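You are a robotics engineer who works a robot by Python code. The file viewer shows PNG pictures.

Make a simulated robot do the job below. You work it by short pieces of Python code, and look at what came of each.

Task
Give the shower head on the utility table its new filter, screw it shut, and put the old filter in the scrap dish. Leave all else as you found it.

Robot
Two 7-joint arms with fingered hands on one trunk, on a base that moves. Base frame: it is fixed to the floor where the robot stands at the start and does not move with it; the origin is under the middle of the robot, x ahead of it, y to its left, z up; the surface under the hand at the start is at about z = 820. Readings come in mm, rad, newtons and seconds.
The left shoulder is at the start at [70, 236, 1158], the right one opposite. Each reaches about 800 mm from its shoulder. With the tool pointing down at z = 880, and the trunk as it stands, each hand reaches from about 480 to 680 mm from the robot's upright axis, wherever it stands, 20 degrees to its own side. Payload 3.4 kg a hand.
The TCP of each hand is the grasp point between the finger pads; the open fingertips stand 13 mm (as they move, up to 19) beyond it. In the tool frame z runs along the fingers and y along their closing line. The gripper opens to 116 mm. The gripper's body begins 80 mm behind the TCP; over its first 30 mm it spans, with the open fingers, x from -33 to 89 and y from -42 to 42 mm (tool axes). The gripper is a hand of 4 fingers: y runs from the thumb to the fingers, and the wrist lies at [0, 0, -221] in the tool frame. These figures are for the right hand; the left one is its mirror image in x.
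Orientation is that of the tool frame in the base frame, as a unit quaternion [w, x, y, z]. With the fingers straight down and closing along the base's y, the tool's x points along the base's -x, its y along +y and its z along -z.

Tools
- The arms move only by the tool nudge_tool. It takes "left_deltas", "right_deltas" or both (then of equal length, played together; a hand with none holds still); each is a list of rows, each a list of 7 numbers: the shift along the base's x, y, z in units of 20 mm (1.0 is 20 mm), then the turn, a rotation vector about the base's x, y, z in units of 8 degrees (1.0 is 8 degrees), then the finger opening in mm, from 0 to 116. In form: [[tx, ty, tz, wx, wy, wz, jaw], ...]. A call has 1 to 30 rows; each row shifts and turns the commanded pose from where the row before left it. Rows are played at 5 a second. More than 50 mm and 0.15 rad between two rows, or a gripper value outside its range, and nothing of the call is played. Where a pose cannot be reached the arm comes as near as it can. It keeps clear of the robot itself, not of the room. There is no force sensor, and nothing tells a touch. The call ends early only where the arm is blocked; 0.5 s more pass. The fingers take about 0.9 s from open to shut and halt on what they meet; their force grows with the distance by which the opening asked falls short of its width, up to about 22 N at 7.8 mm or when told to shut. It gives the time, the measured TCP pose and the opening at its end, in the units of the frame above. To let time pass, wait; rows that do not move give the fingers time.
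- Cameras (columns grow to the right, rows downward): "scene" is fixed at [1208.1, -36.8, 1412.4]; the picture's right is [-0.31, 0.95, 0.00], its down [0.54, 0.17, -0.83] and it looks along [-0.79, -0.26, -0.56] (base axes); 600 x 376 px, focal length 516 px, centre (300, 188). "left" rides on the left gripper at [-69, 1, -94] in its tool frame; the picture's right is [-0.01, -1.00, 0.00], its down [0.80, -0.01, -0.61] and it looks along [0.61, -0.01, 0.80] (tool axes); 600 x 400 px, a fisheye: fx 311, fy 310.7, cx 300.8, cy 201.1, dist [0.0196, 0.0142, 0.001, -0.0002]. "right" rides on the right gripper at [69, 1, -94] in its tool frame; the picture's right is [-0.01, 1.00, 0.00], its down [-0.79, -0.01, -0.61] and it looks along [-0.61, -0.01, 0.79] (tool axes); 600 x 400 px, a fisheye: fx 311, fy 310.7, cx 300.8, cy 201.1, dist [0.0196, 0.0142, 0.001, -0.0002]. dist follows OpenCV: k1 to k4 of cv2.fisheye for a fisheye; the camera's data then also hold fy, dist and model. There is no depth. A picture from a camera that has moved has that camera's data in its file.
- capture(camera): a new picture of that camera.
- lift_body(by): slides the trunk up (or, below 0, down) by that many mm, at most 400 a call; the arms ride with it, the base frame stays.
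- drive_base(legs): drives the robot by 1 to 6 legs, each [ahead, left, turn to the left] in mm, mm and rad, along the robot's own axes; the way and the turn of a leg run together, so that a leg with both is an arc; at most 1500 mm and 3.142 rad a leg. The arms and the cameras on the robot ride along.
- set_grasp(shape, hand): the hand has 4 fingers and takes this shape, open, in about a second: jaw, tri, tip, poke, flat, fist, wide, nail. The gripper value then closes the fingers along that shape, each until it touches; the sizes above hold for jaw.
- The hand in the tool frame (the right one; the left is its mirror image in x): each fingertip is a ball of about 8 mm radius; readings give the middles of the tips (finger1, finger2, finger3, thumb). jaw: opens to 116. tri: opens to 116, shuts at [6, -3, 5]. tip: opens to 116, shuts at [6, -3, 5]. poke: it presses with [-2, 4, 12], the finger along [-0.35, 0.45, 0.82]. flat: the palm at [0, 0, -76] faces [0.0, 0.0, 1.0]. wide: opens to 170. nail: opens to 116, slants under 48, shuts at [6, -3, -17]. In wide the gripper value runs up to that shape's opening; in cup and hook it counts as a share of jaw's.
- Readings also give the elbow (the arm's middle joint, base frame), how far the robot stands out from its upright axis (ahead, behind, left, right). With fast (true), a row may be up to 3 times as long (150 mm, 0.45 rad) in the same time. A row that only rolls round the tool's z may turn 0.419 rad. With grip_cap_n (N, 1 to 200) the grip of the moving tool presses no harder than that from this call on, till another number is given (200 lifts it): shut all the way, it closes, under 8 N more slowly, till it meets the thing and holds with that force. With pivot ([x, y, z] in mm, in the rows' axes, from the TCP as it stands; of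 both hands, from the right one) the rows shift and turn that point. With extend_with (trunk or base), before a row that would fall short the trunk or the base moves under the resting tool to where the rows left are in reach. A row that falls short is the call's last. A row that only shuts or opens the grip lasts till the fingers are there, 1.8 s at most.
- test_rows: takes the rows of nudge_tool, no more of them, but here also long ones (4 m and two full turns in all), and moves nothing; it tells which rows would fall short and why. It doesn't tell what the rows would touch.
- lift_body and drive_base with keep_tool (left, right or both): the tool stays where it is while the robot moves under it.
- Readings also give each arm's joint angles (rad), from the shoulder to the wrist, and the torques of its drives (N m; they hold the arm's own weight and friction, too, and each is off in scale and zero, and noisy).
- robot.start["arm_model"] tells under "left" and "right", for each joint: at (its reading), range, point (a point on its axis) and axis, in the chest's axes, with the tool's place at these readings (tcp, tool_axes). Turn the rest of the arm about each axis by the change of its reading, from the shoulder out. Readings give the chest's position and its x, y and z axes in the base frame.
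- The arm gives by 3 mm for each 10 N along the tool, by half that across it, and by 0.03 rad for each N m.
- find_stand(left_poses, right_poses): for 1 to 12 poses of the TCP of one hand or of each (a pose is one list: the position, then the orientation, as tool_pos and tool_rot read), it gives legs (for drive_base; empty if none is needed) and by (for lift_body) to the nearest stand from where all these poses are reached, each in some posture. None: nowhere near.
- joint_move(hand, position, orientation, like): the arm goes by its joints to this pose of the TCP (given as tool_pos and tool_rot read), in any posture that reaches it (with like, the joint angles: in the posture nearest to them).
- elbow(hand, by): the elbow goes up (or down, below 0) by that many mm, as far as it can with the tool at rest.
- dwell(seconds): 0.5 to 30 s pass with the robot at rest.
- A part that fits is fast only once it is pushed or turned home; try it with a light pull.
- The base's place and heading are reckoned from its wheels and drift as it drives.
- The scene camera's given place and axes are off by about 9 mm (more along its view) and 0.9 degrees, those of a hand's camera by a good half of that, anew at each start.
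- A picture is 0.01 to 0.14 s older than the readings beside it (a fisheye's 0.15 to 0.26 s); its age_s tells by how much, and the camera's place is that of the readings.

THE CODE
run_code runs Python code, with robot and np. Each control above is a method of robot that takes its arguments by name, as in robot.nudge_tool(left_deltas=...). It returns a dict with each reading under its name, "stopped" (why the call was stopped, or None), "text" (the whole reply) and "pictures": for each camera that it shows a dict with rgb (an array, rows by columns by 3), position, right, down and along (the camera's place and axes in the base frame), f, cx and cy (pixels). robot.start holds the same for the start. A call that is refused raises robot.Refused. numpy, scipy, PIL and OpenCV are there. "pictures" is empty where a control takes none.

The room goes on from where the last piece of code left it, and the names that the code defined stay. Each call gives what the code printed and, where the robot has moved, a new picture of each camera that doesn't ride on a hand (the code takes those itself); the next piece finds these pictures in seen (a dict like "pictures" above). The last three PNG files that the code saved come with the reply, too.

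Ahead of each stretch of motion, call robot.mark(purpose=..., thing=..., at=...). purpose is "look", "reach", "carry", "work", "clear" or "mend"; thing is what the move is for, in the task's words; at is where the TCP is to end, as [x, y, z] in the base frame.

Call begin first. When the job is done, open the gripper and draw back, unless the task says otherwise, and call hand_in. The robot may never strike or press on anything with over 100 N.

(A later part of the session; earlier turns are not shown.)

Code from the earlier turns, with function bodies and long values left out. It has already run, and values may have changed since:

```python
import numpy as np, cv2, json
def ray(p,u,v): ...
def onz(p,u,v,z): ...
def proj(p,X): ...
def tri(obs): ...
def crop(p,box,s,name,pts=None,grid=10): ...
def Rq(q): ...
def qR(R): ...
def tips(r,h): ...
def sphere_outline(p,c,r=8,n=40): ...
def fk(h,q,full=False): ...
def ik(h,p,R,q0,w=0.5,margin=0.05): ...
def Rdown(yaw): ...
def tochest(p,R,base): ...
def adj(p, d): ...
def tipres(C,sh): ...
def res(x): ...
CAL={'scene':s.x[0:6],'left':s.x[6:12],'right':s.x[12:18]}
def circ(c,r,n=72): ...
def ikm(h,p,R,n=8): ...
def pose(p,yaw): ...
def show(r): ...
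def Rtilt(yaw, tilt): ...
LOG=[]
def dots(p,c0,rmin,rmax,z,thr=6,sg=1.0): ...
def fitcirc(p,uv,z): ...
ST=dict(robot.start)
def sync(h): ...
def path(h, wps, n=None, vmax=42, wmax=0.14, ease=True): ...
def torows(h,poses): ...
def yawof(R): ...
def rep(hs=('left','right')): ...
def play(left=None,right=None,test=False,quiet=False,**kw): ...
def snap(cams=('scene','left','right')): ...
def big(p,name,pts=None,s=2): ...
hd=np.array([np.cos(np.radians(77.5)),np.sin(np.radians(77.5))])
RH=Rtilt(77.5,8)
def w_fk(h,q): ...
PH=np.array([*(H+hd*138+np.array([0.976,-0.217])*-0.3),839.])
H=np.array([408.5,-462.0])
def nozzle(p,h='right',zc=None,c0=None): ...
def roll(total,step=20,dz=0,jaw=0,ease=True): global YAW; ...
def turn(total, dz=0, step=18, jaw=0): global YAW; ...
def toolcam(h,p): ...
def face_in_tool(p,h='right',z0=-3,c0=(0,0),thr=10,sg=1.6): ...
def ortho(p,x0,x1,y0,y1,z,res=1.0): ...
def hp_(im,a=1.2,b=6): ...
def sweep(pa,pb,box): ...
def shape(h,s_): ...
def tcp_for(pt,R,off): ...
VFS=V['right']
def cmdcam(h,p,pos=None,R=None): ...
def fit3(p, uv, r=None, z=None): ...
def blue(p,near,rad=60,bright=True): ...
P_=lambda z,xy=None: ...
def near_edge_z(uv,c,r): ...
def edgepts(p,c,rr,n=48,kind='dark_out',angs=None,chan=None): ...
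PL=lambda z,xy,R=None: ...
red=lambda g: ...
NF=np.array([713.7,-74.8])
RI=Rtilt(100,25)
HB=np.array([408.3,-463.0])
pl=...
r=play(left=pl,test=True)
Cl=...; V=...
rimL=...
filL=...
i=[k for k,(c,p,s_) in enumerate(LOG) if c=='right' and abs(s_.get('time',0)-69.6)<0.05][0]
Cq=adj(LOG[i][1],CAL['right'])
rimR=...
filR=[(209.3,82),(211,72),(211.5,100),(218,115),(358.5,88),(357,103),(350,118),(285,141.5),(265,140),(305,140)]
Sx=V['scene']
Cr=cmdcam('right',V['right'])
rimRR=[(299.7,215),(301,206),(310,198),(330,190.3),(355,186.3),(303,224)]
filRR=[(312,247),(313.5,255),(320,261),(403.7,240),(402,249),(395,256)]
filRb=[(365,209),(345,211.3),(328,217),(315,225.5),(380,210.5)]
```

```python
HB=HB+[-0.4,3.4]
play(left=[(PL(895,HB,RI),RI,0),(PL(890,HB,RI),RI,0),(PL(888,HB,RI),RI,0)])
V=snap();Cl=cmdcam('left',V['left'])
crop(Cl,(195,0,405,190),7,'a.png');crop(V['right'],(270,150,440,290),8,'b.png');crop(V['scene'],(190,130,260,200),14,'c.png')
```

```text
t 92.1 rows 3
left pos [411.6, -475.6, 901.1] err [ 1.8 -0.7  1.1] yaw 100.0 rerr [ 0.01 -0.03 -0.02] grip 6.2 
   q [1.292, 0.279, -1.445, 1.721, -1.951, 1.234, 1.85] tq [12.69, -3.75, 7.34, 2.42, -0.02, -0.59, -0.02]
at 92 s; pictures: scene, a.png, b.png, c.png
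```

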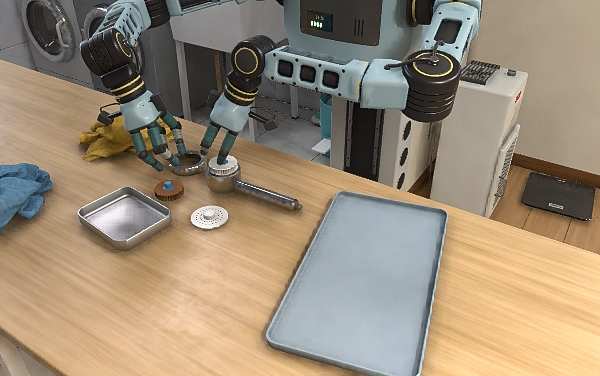

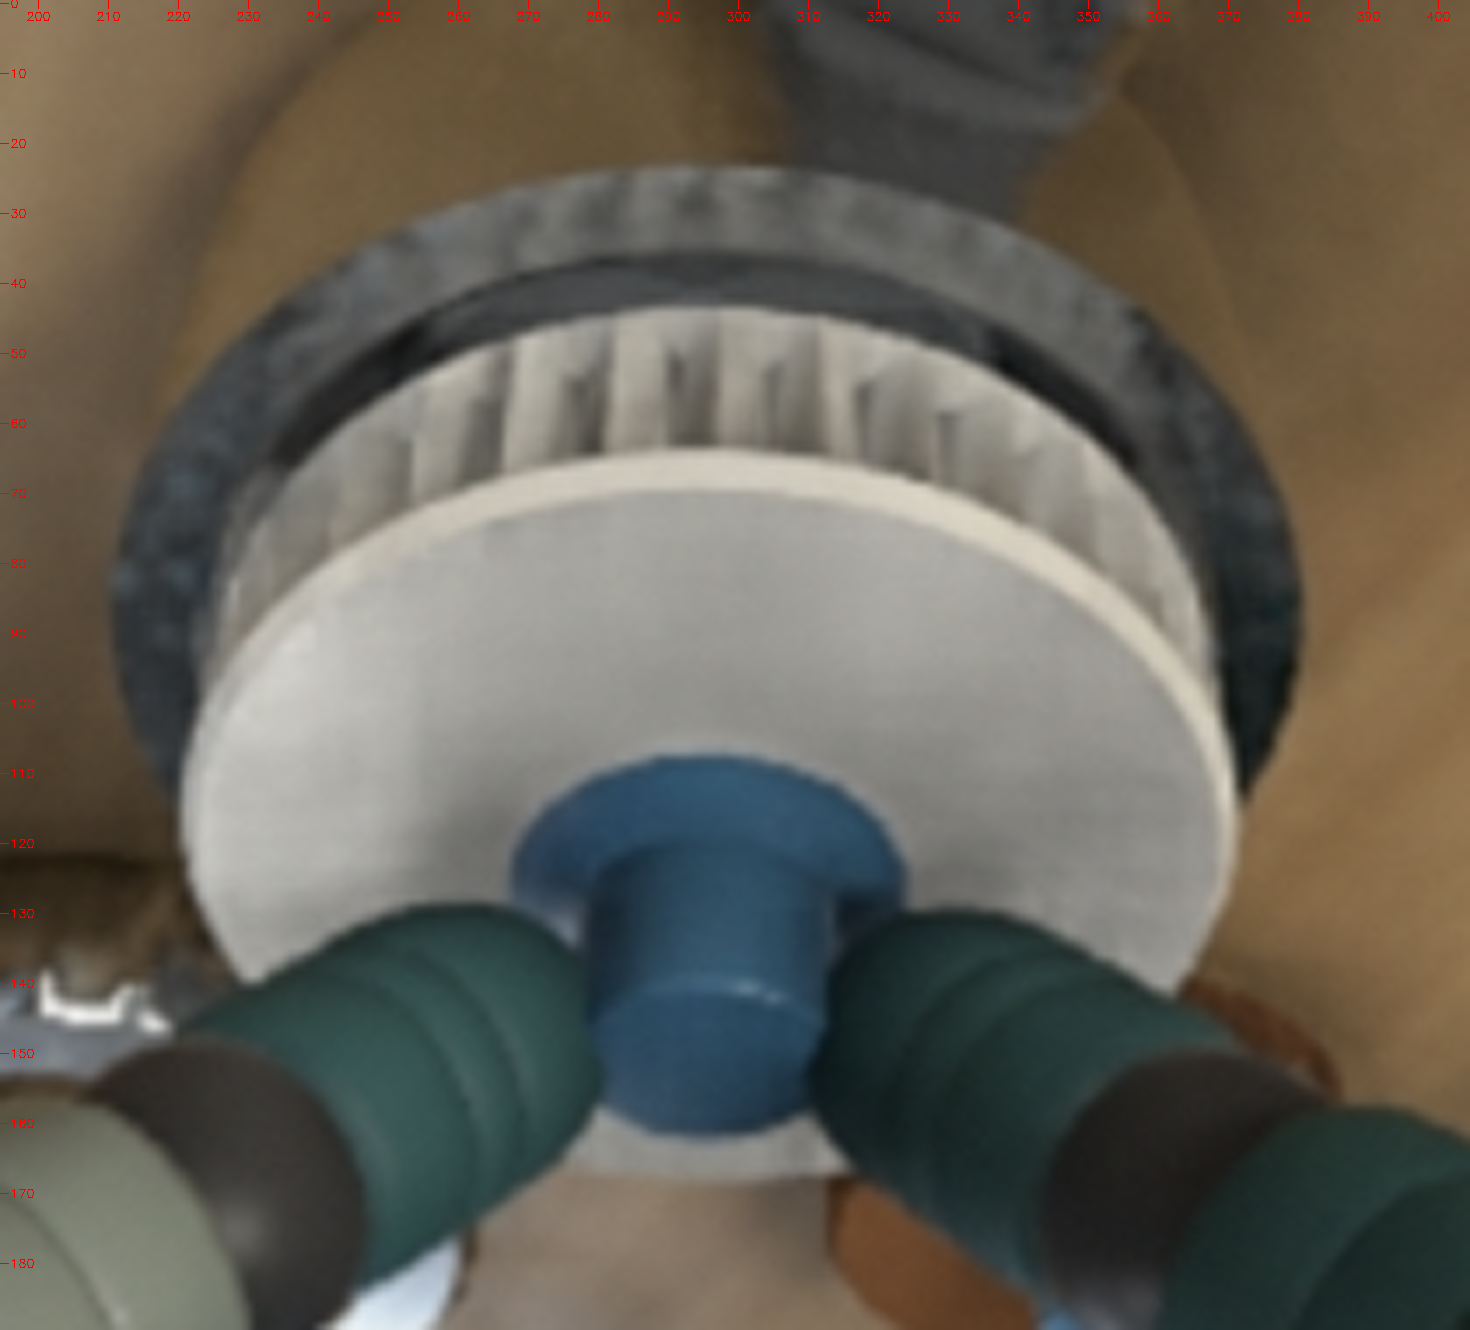

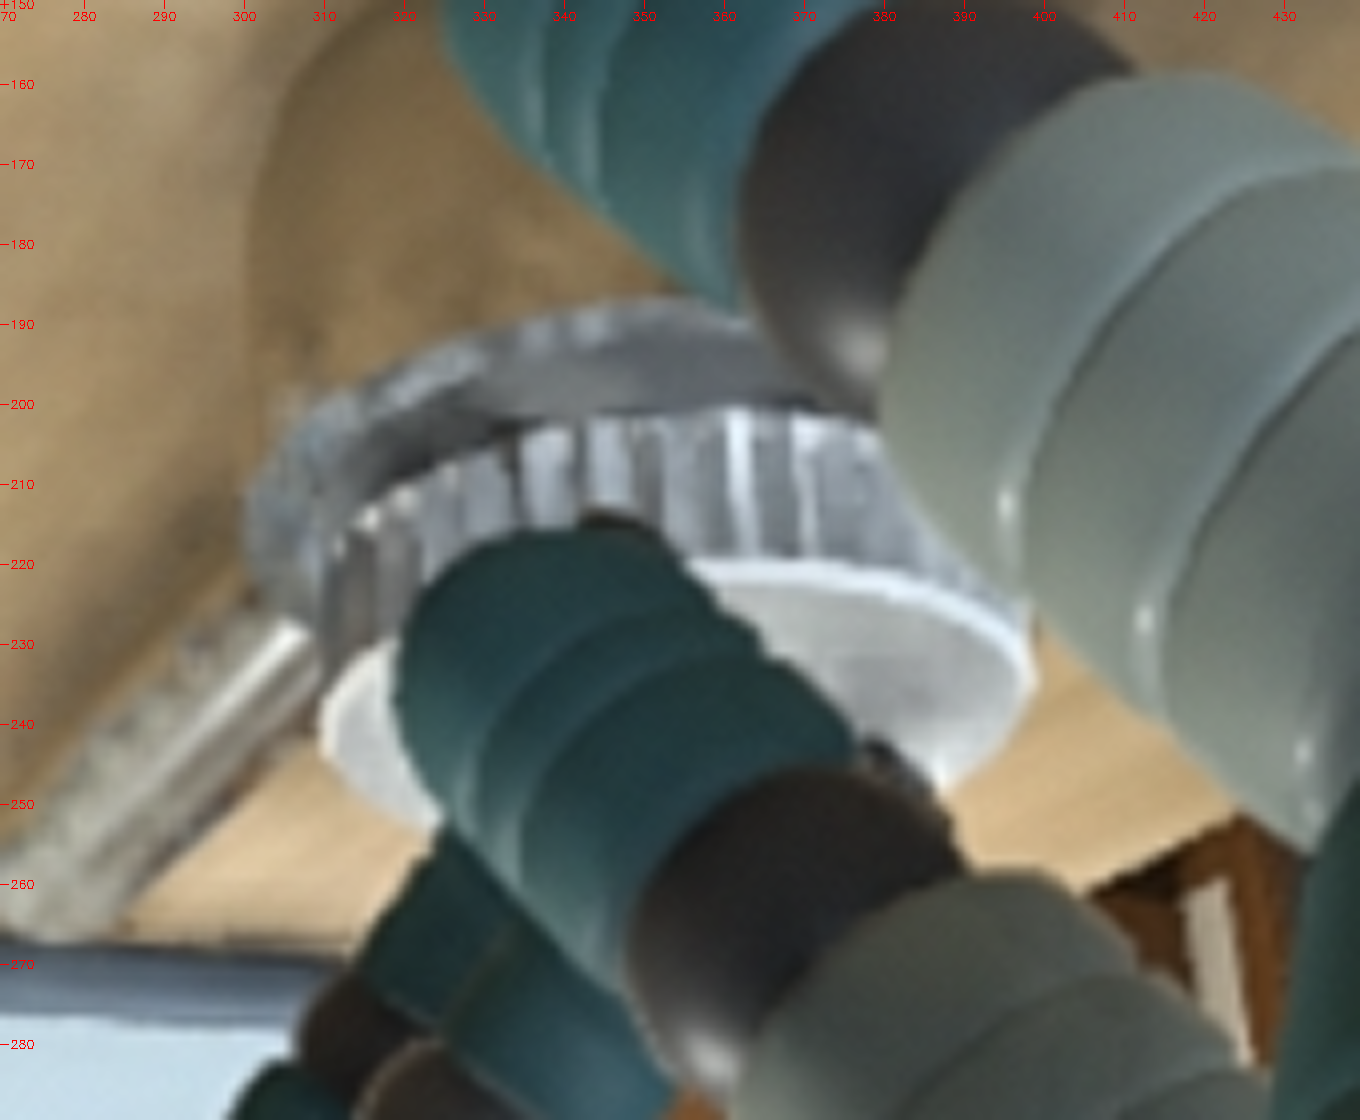

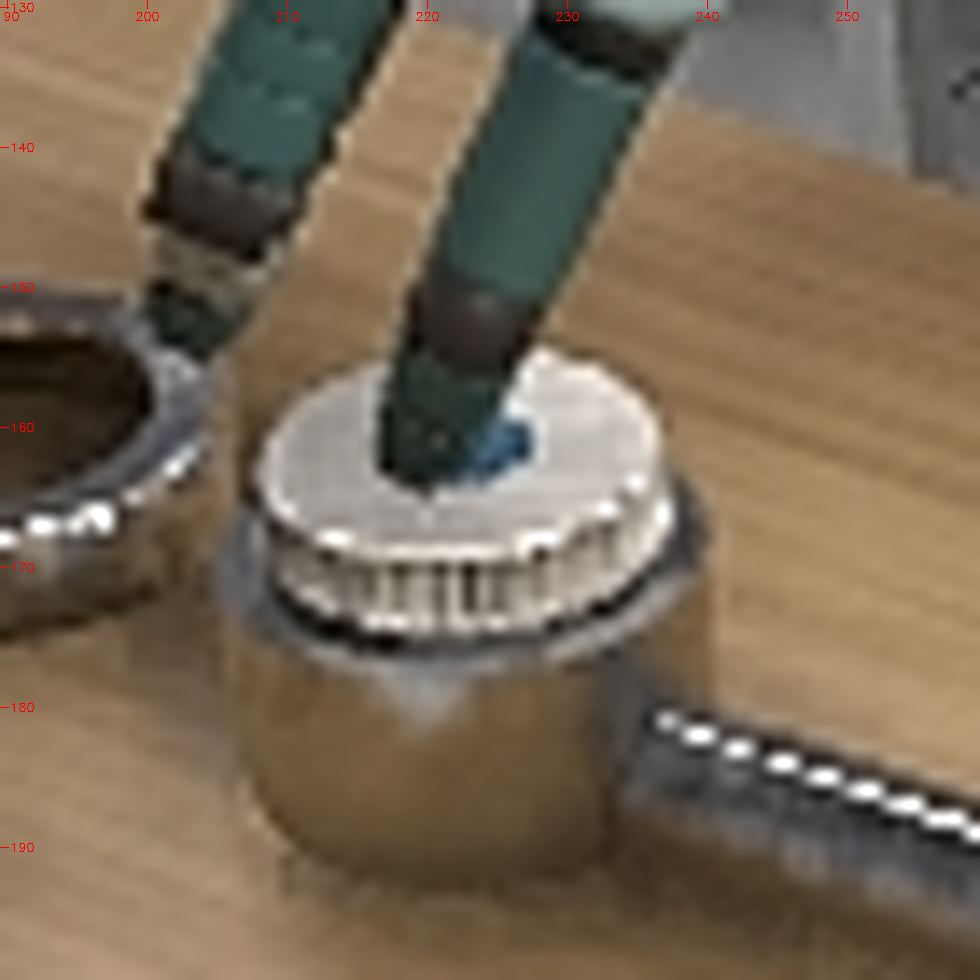

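```python
HB=HB+[0.1,-0.6]
play(left=[(PL(z,HB,RI),RI,0) for z in (885.5,883,880,877)])
V=snap();Cl=cmdcam('left',V['left'])
crop(Cl,(195,0,405,190),7,'a.png');crop(V['right'],(270,150,440,290),8,'b.png');crop(V['scene'],(190,130,260,200),14,'c.png')
```

```text
t 93.4 rows 4
left pos [412.0, -476.8, 889.7] err [ 2.1 -1.3  0.7] yaw 100.0 rerr [ 0.01 -0.03 -0.02] grip 6.2 
   q [1.272, 0.278, -1.459, 1.712, -1.97, 1.215, 1.847] tq [12.5, -2.64, 6.75, 2.9, -0.05, -0.55, 0.06]
at 93 s; pictures: scene, a.png, b.png, c.png
```

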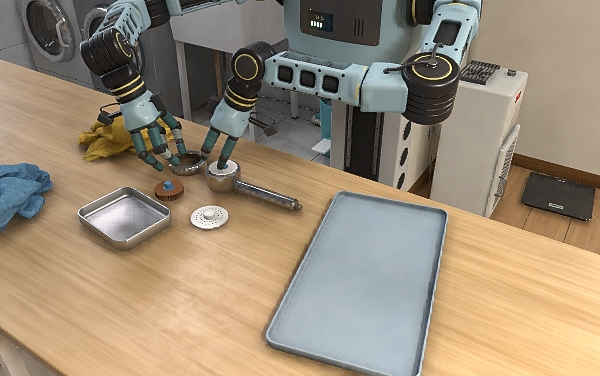

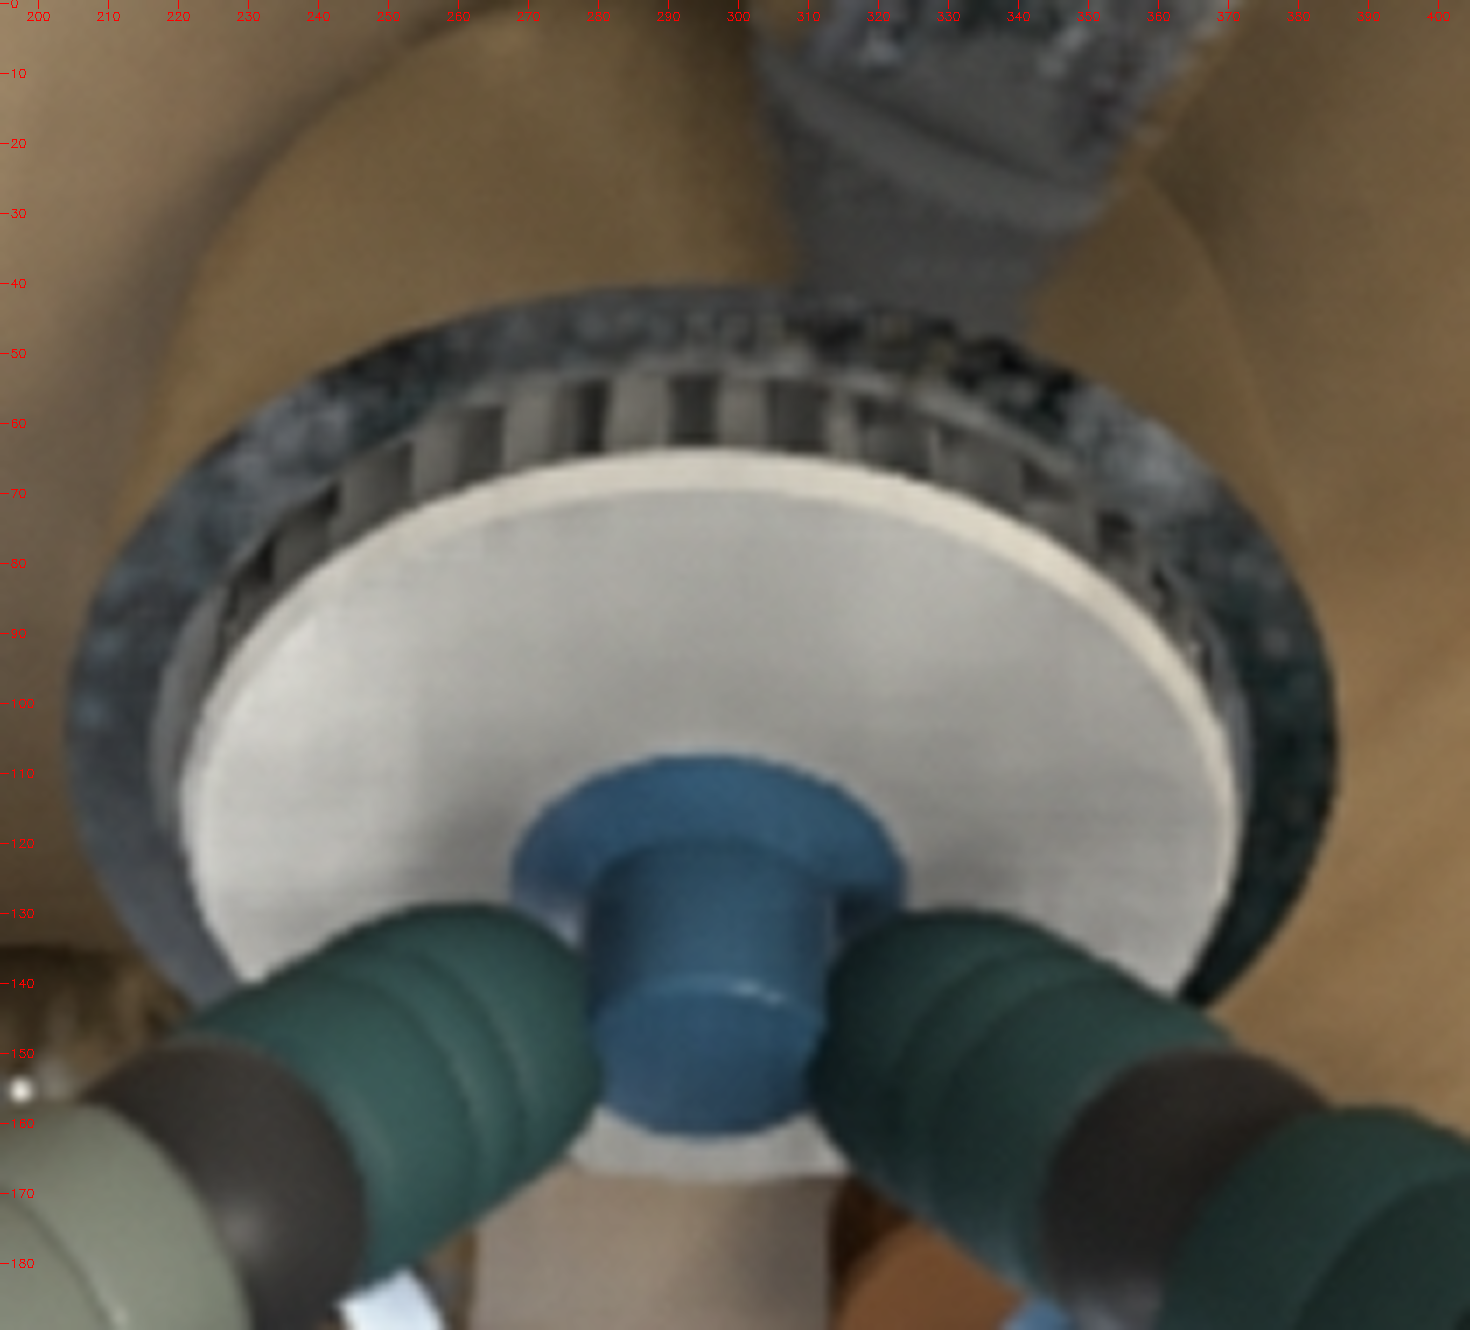

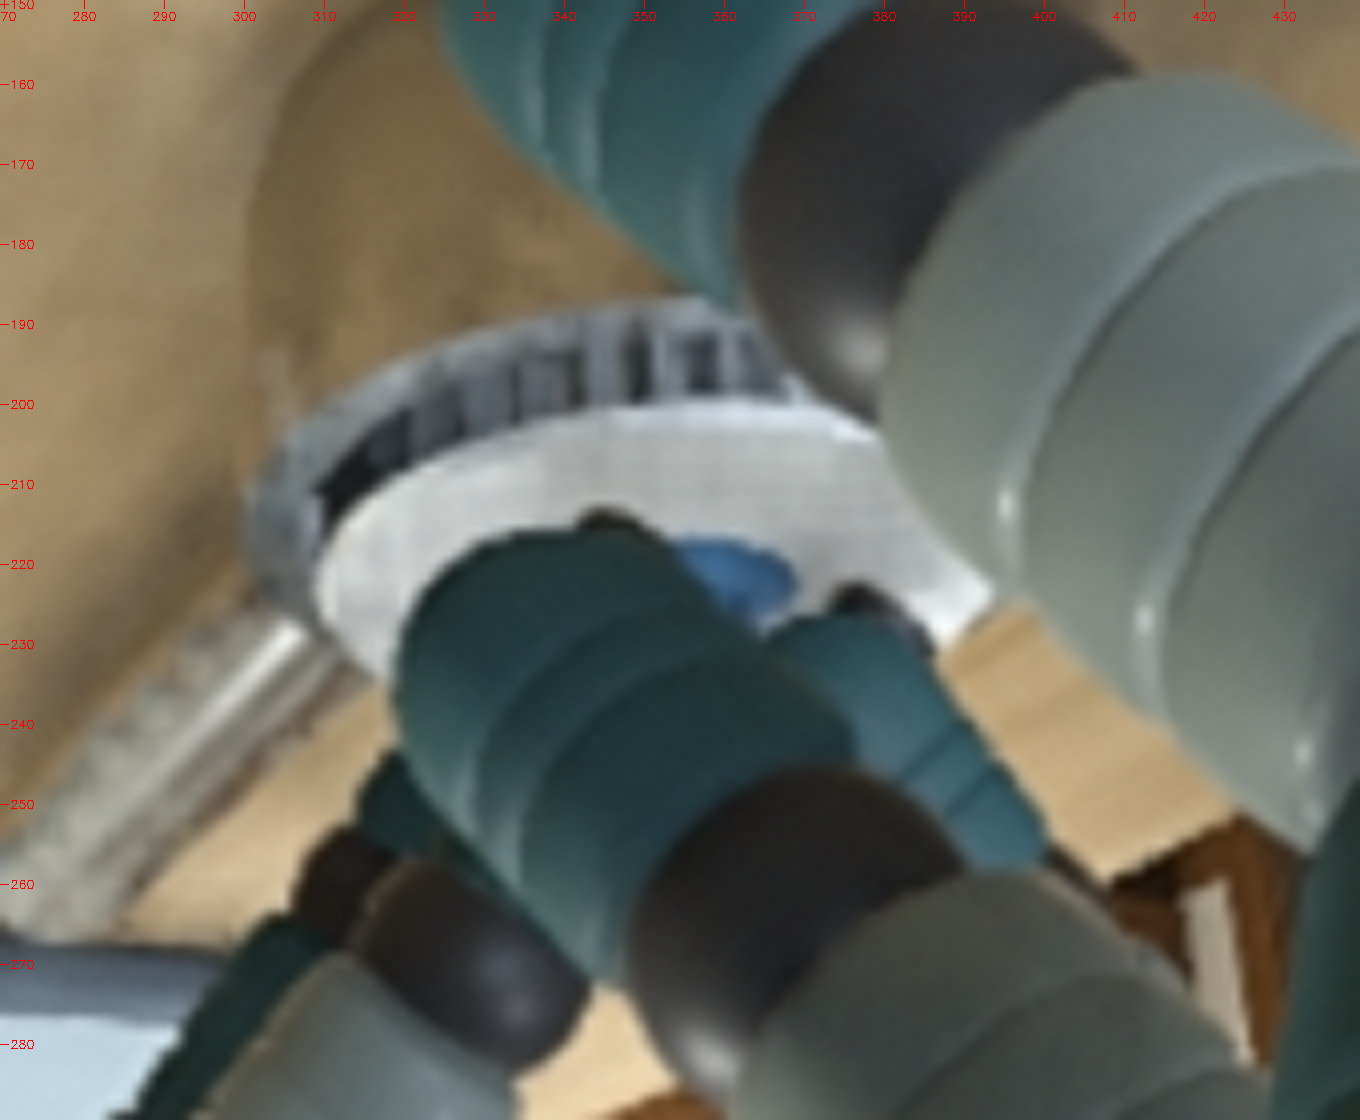

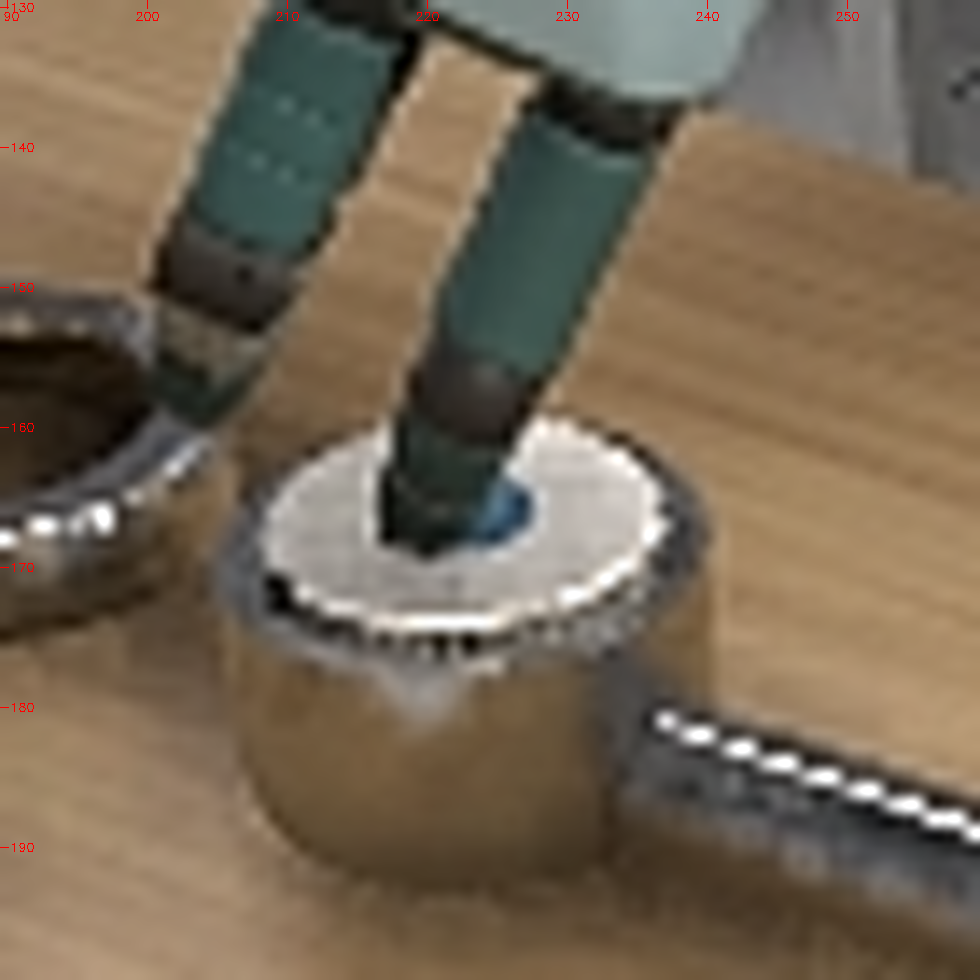

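```python
HB=HB+[-0.3,0]
robot.mark(purpose='work',thing='new filter',at=PL(856,HB,RI).tolist())
play(left=[(PL(z,HB,RI),RI,0) for z in (872,866,861,858,856)]);print(ST['left_fingertips'])
V=snap();Cl=cmdcam('left',V['left'])
crop(Cl,(185,30,415,220),6,'a.png');crop(V['right'],(270,150,440,290),8,'b.png');crop(V['scene'],(190,130,260,200),14,'c.png')
```

```text
t 95.0 rows 5
left pos [410.6, -476.8, 872.0] err [ 1.  -1.3  4. ] yaw 100.0 rerr [ 0.01 -0.03 -0.02] grip 6.4 
   q [1.243, 0.276, -1.482, 1.693, -2.002, 1.182, 1.84] tq [10.33, -2.99, 4.79, 1.98, 0.18, -0.06, -0.01]
[[-19.1, 12.8, 4.0], [18.1, 5.7, 4.1], [20.2, -7.4, 4.2], [-17.9, -11.8, 3.6]]
at 95 s; pictures: scene, a.png, b.png, c.png
```

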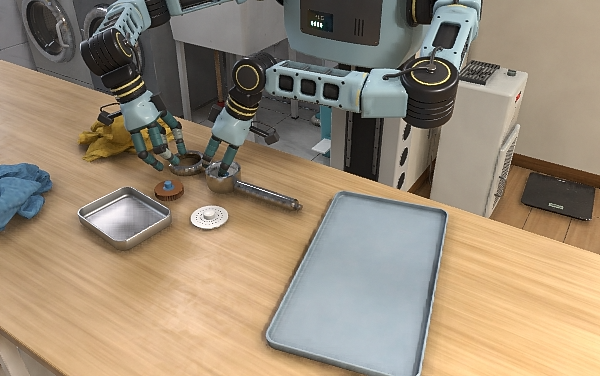

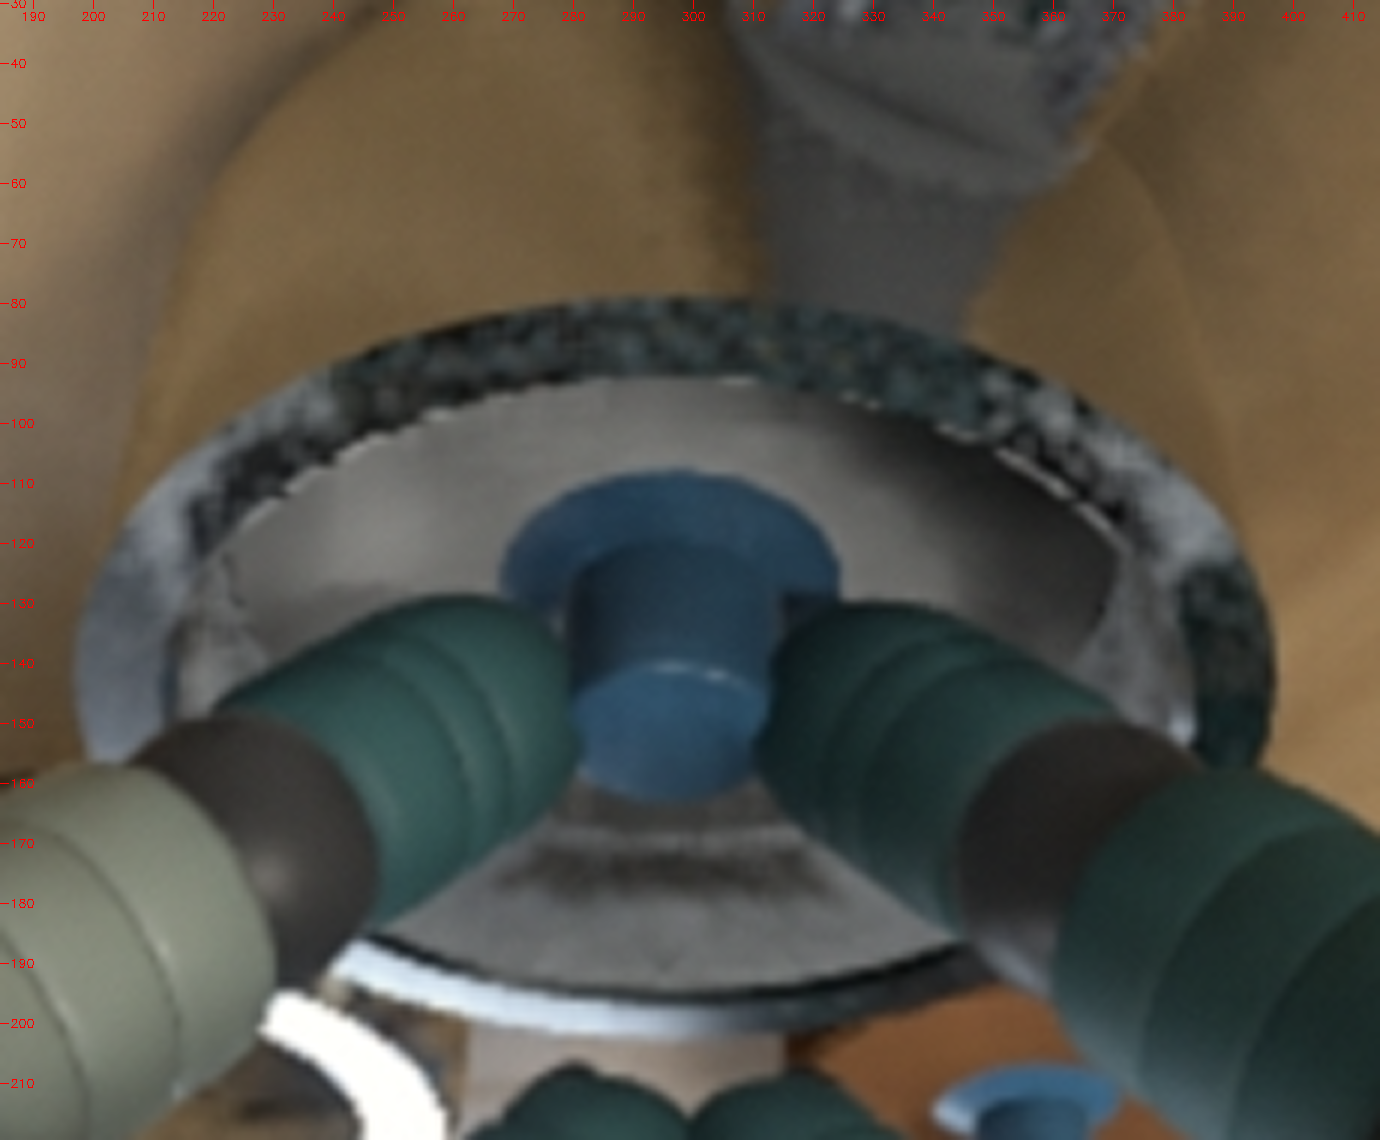

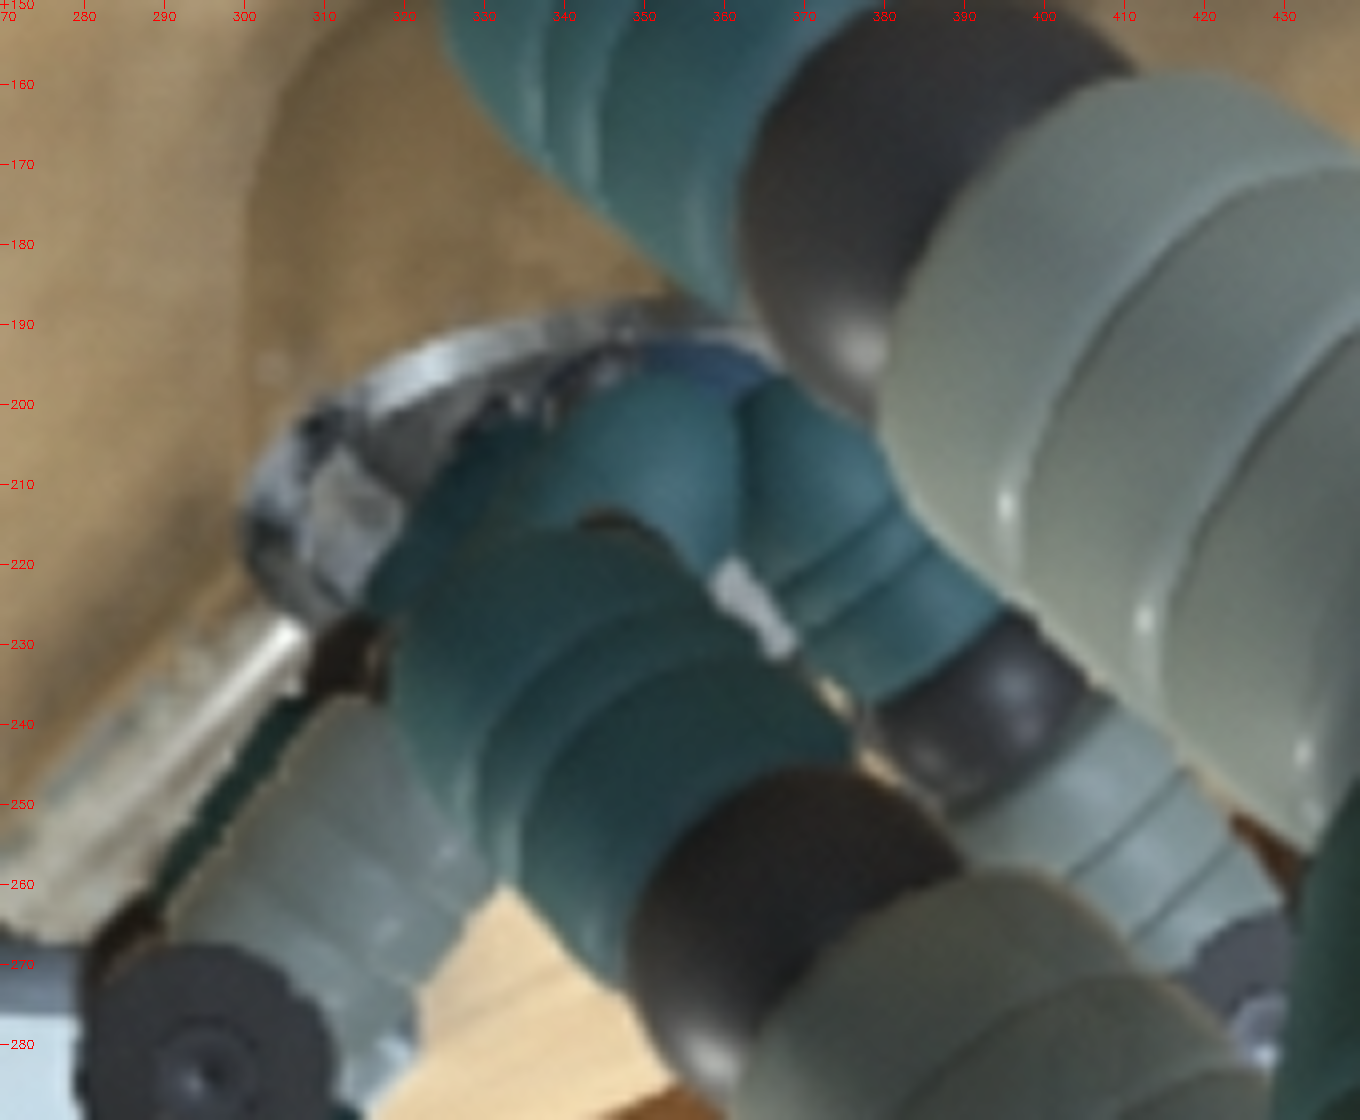

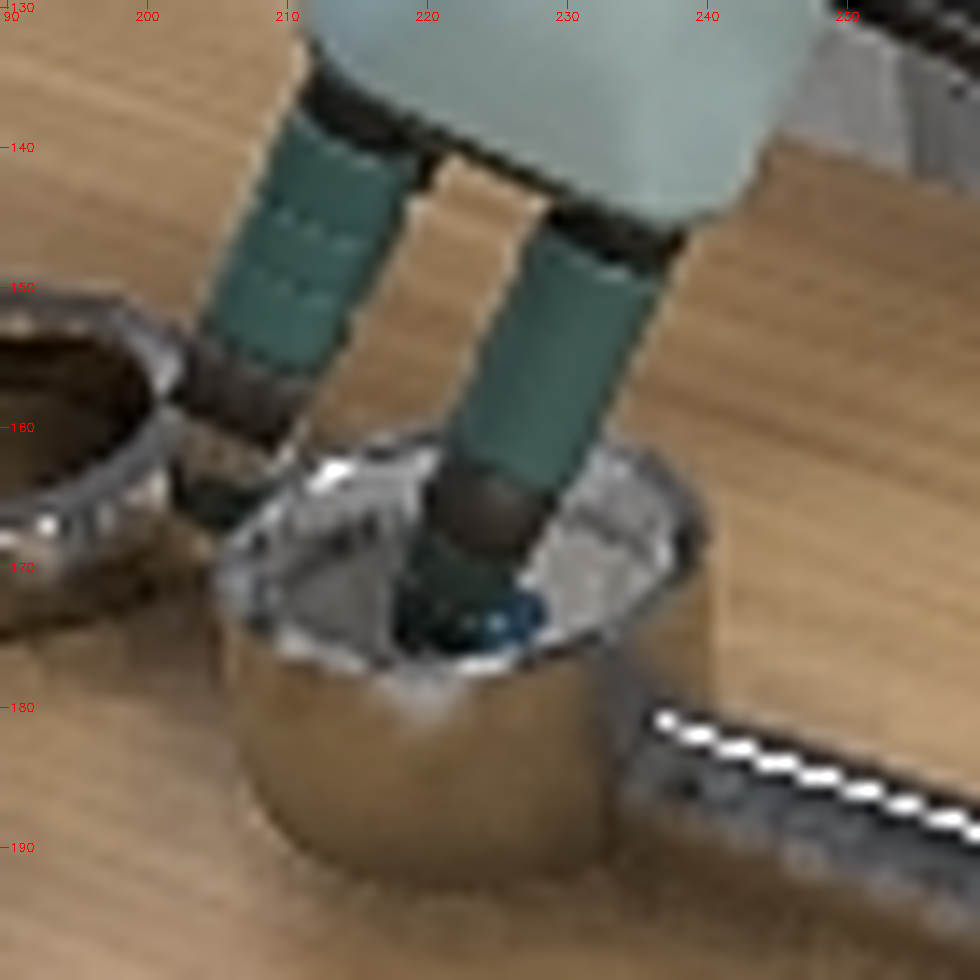

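```python
robot.mark(purpose='clear',thing='new filter',at=PL(895,HB,RI).tolist())
play(left=[(PL(859,HB,RI),RI,0),(PL(859,HB,RI),RI,15)],quiet=True)
play(left=[(PL(z,HB,RI),RI,j) for z,j in ((862,15),(869,15),(880,15),(892,20))])
V=snap(('left','scene'));crop(V['left'],(195,0,405,190),6,'a.png');crop(V['scene'],(190,130,260,200),14,'c.png')
# face plate, from the right camera's earlier view
d=dots(VFS,np.array([519,-442]),20,28,829,thr=10,sg=1.3);print(len(d));
for z in (828,831,834): print(z,fitcirc(VFS,d,z)[:2])
```

```text
t 97.5 rows 4
left pos [411.1, -476.3, 905.3] err [ 1.5 -0.8  1.3] yaw 100.0 rerr [ 0.01 -0.03 -0.02] grip 19.9 
   q [1.292, 0.278, -1.435, 1.724, -1.95, 1.244, 1.852] tq [12.82, -3.3, 7.65, 2.14, 0.12, -0.44, 0.02]
17
828 (array([ 521.17721566, -441.34966489,   25.07032059]), np.float64(2.7890660024355256))
831 (array([ 521.44013616, -442.42215576,   24.4381065 ]), np.float64(2.71620100834129))
834 (array([ 521.70305712, -443.4946465 ,   23.80589223]), np.float64(2.643336208496553))
at 98 s; pictures: scene, a.png, c.png
```

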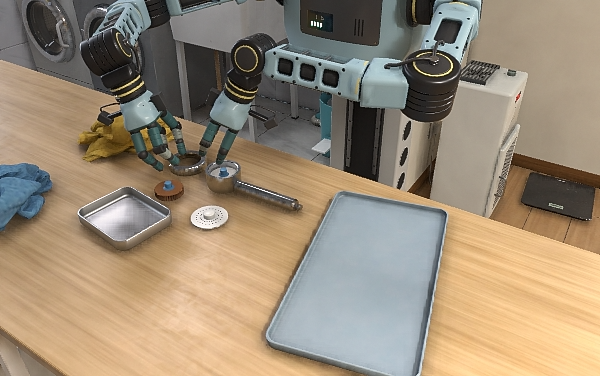

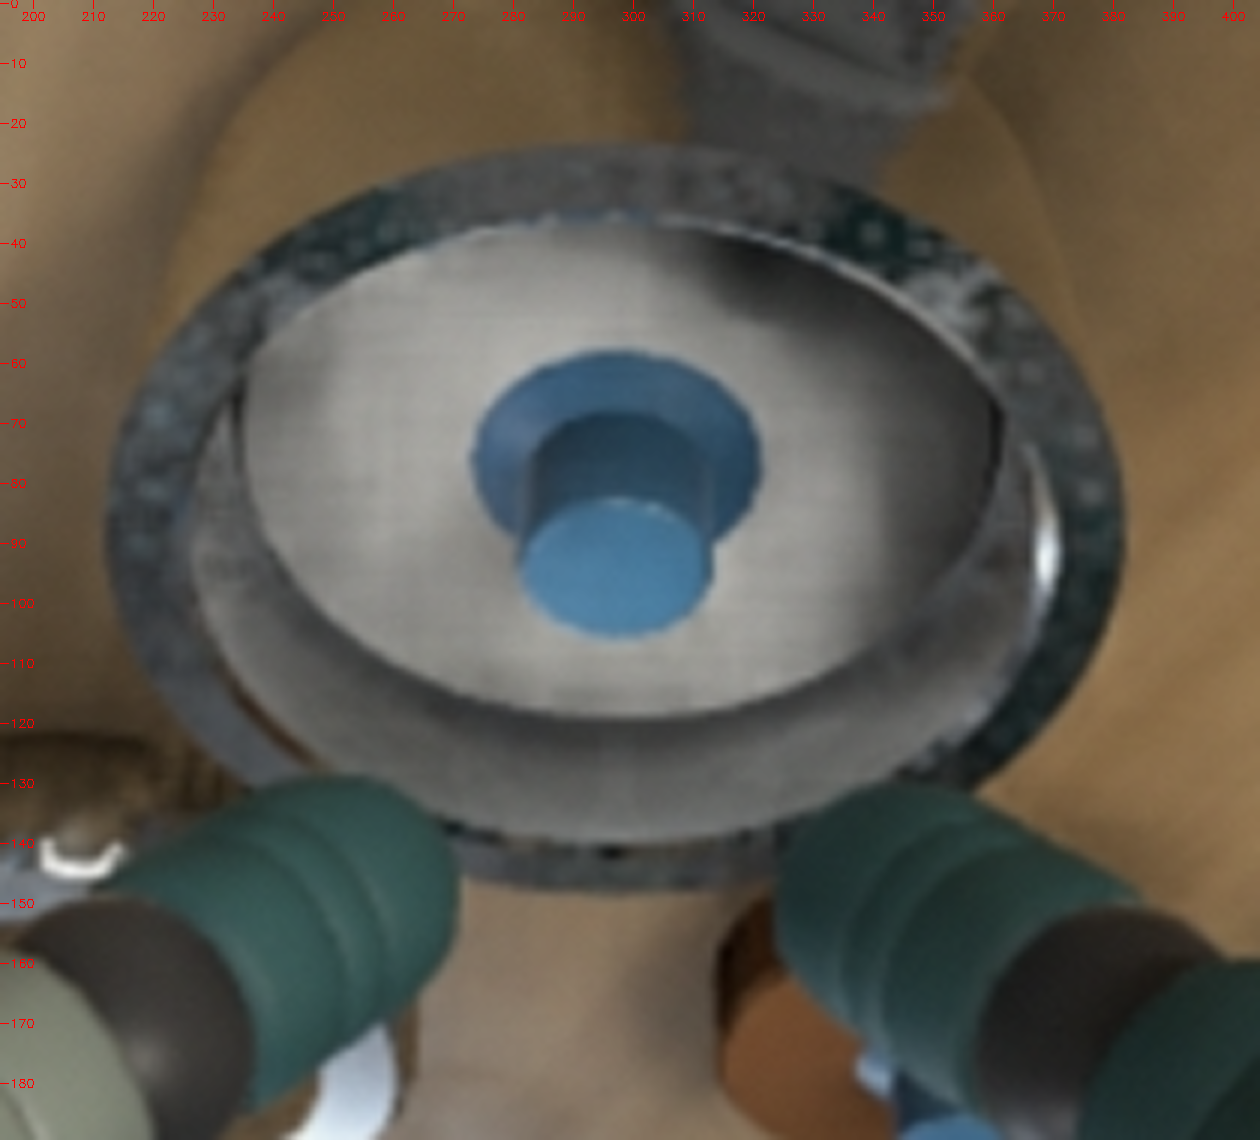

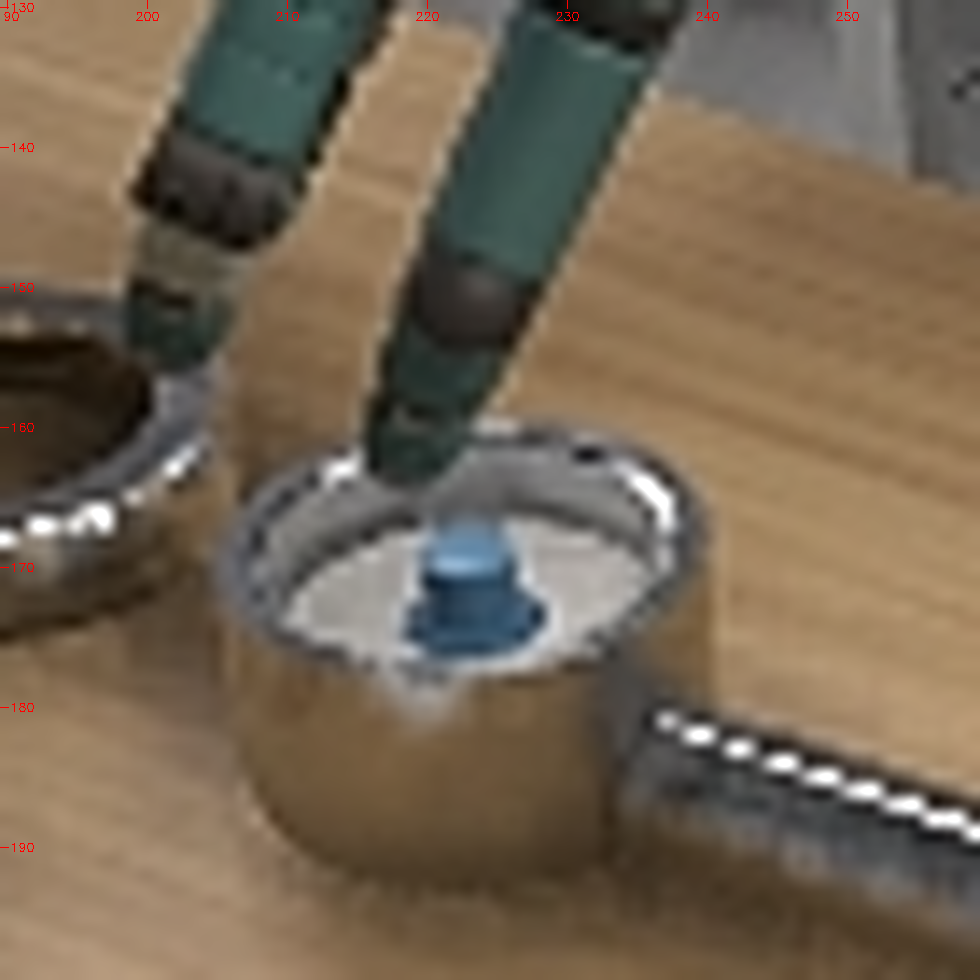

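```python
FS=np.array([521.5,-442.8]);Ry=Rdown(100)
robot.mark(purpose='reach',thing='face plate',at=tcp_for([*FS,825],Ry,[19,0,0]).tolist())
pl=path('left',[([425,-400,915],Rtilt(88,16),36),(PH+[0,0,42],RH,50)],n=8)
pr=path('right',[(tcp_for([*(FS+[0,-25]),893],Ry,[19,0,0]),Ry,50)],n=8)
r=play(pl,pr,test=True)
if 'every row' in r['text']:
    play(pl,pr);shape('right','nail')
    V=snap();Cl=cmdcam('left',V['left'])
    M=np.vstack([circ([*H,864],35.5),np.array([[*(H+hd*t+np.array([-hd[1],hd[0]])*s_),835] for t in range(40,186,5) for s_ in(-12,0,12)])])
    crop(Cl,(180,30,420,370),4,'a.png',proj(Cl,M));big(V['right'],'b.png')
```

```text
8 every row is in reach
left fingertips at the last pose, as now bent (base frame): [[426.0, -307.0, 874.0], [418.0, -343.0, 879.0], [452.0, -351.0, 880.0], [461.0, -315.0, 874.0]]
right fingertips at the last pose, as now bent (base frame): [[501.0, -472.0, 888.0], [495.0, -434.0, 889.0], [535.0, -427.0, 888.0], [541.0, -464.0, 888.0]]
t 99.7 rows 8
left pos [440.1, -327.3, 881.2] err [1.2 0.  0.2] yaw 77.6 rerr [-0.16 -0.03  0.13] grip 50.0 
   q [1.326, 0.581, -1.464, 1.827, -1.737, 1.456, 1.262] tq [12.11, -1.75, 6.57, 2.08, 0.06, -0.31, 0.14]
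right pos [518.1, -449.4, 892.4] err [-0.1 -0.3 -0.6] yaw 100.1 rerr [-0.   -0.    0.14] grip 48.6 
   q [1.496, 0.244, -1.59, 1.189, -1.627, 1.506, 0.525] tq [13.07, 0.29, 5.83, 0.38, 0.02, -0.05, -0.04]
None 100.6 [[19.0, 64.1, 5.2], [-19.7, 65.0, 4.4], [-19.0, -65.2, 4.8], [17.1, -64.7, 5.2]] 115.3
at 101 s; pictures: scene, a.png, b.png
```

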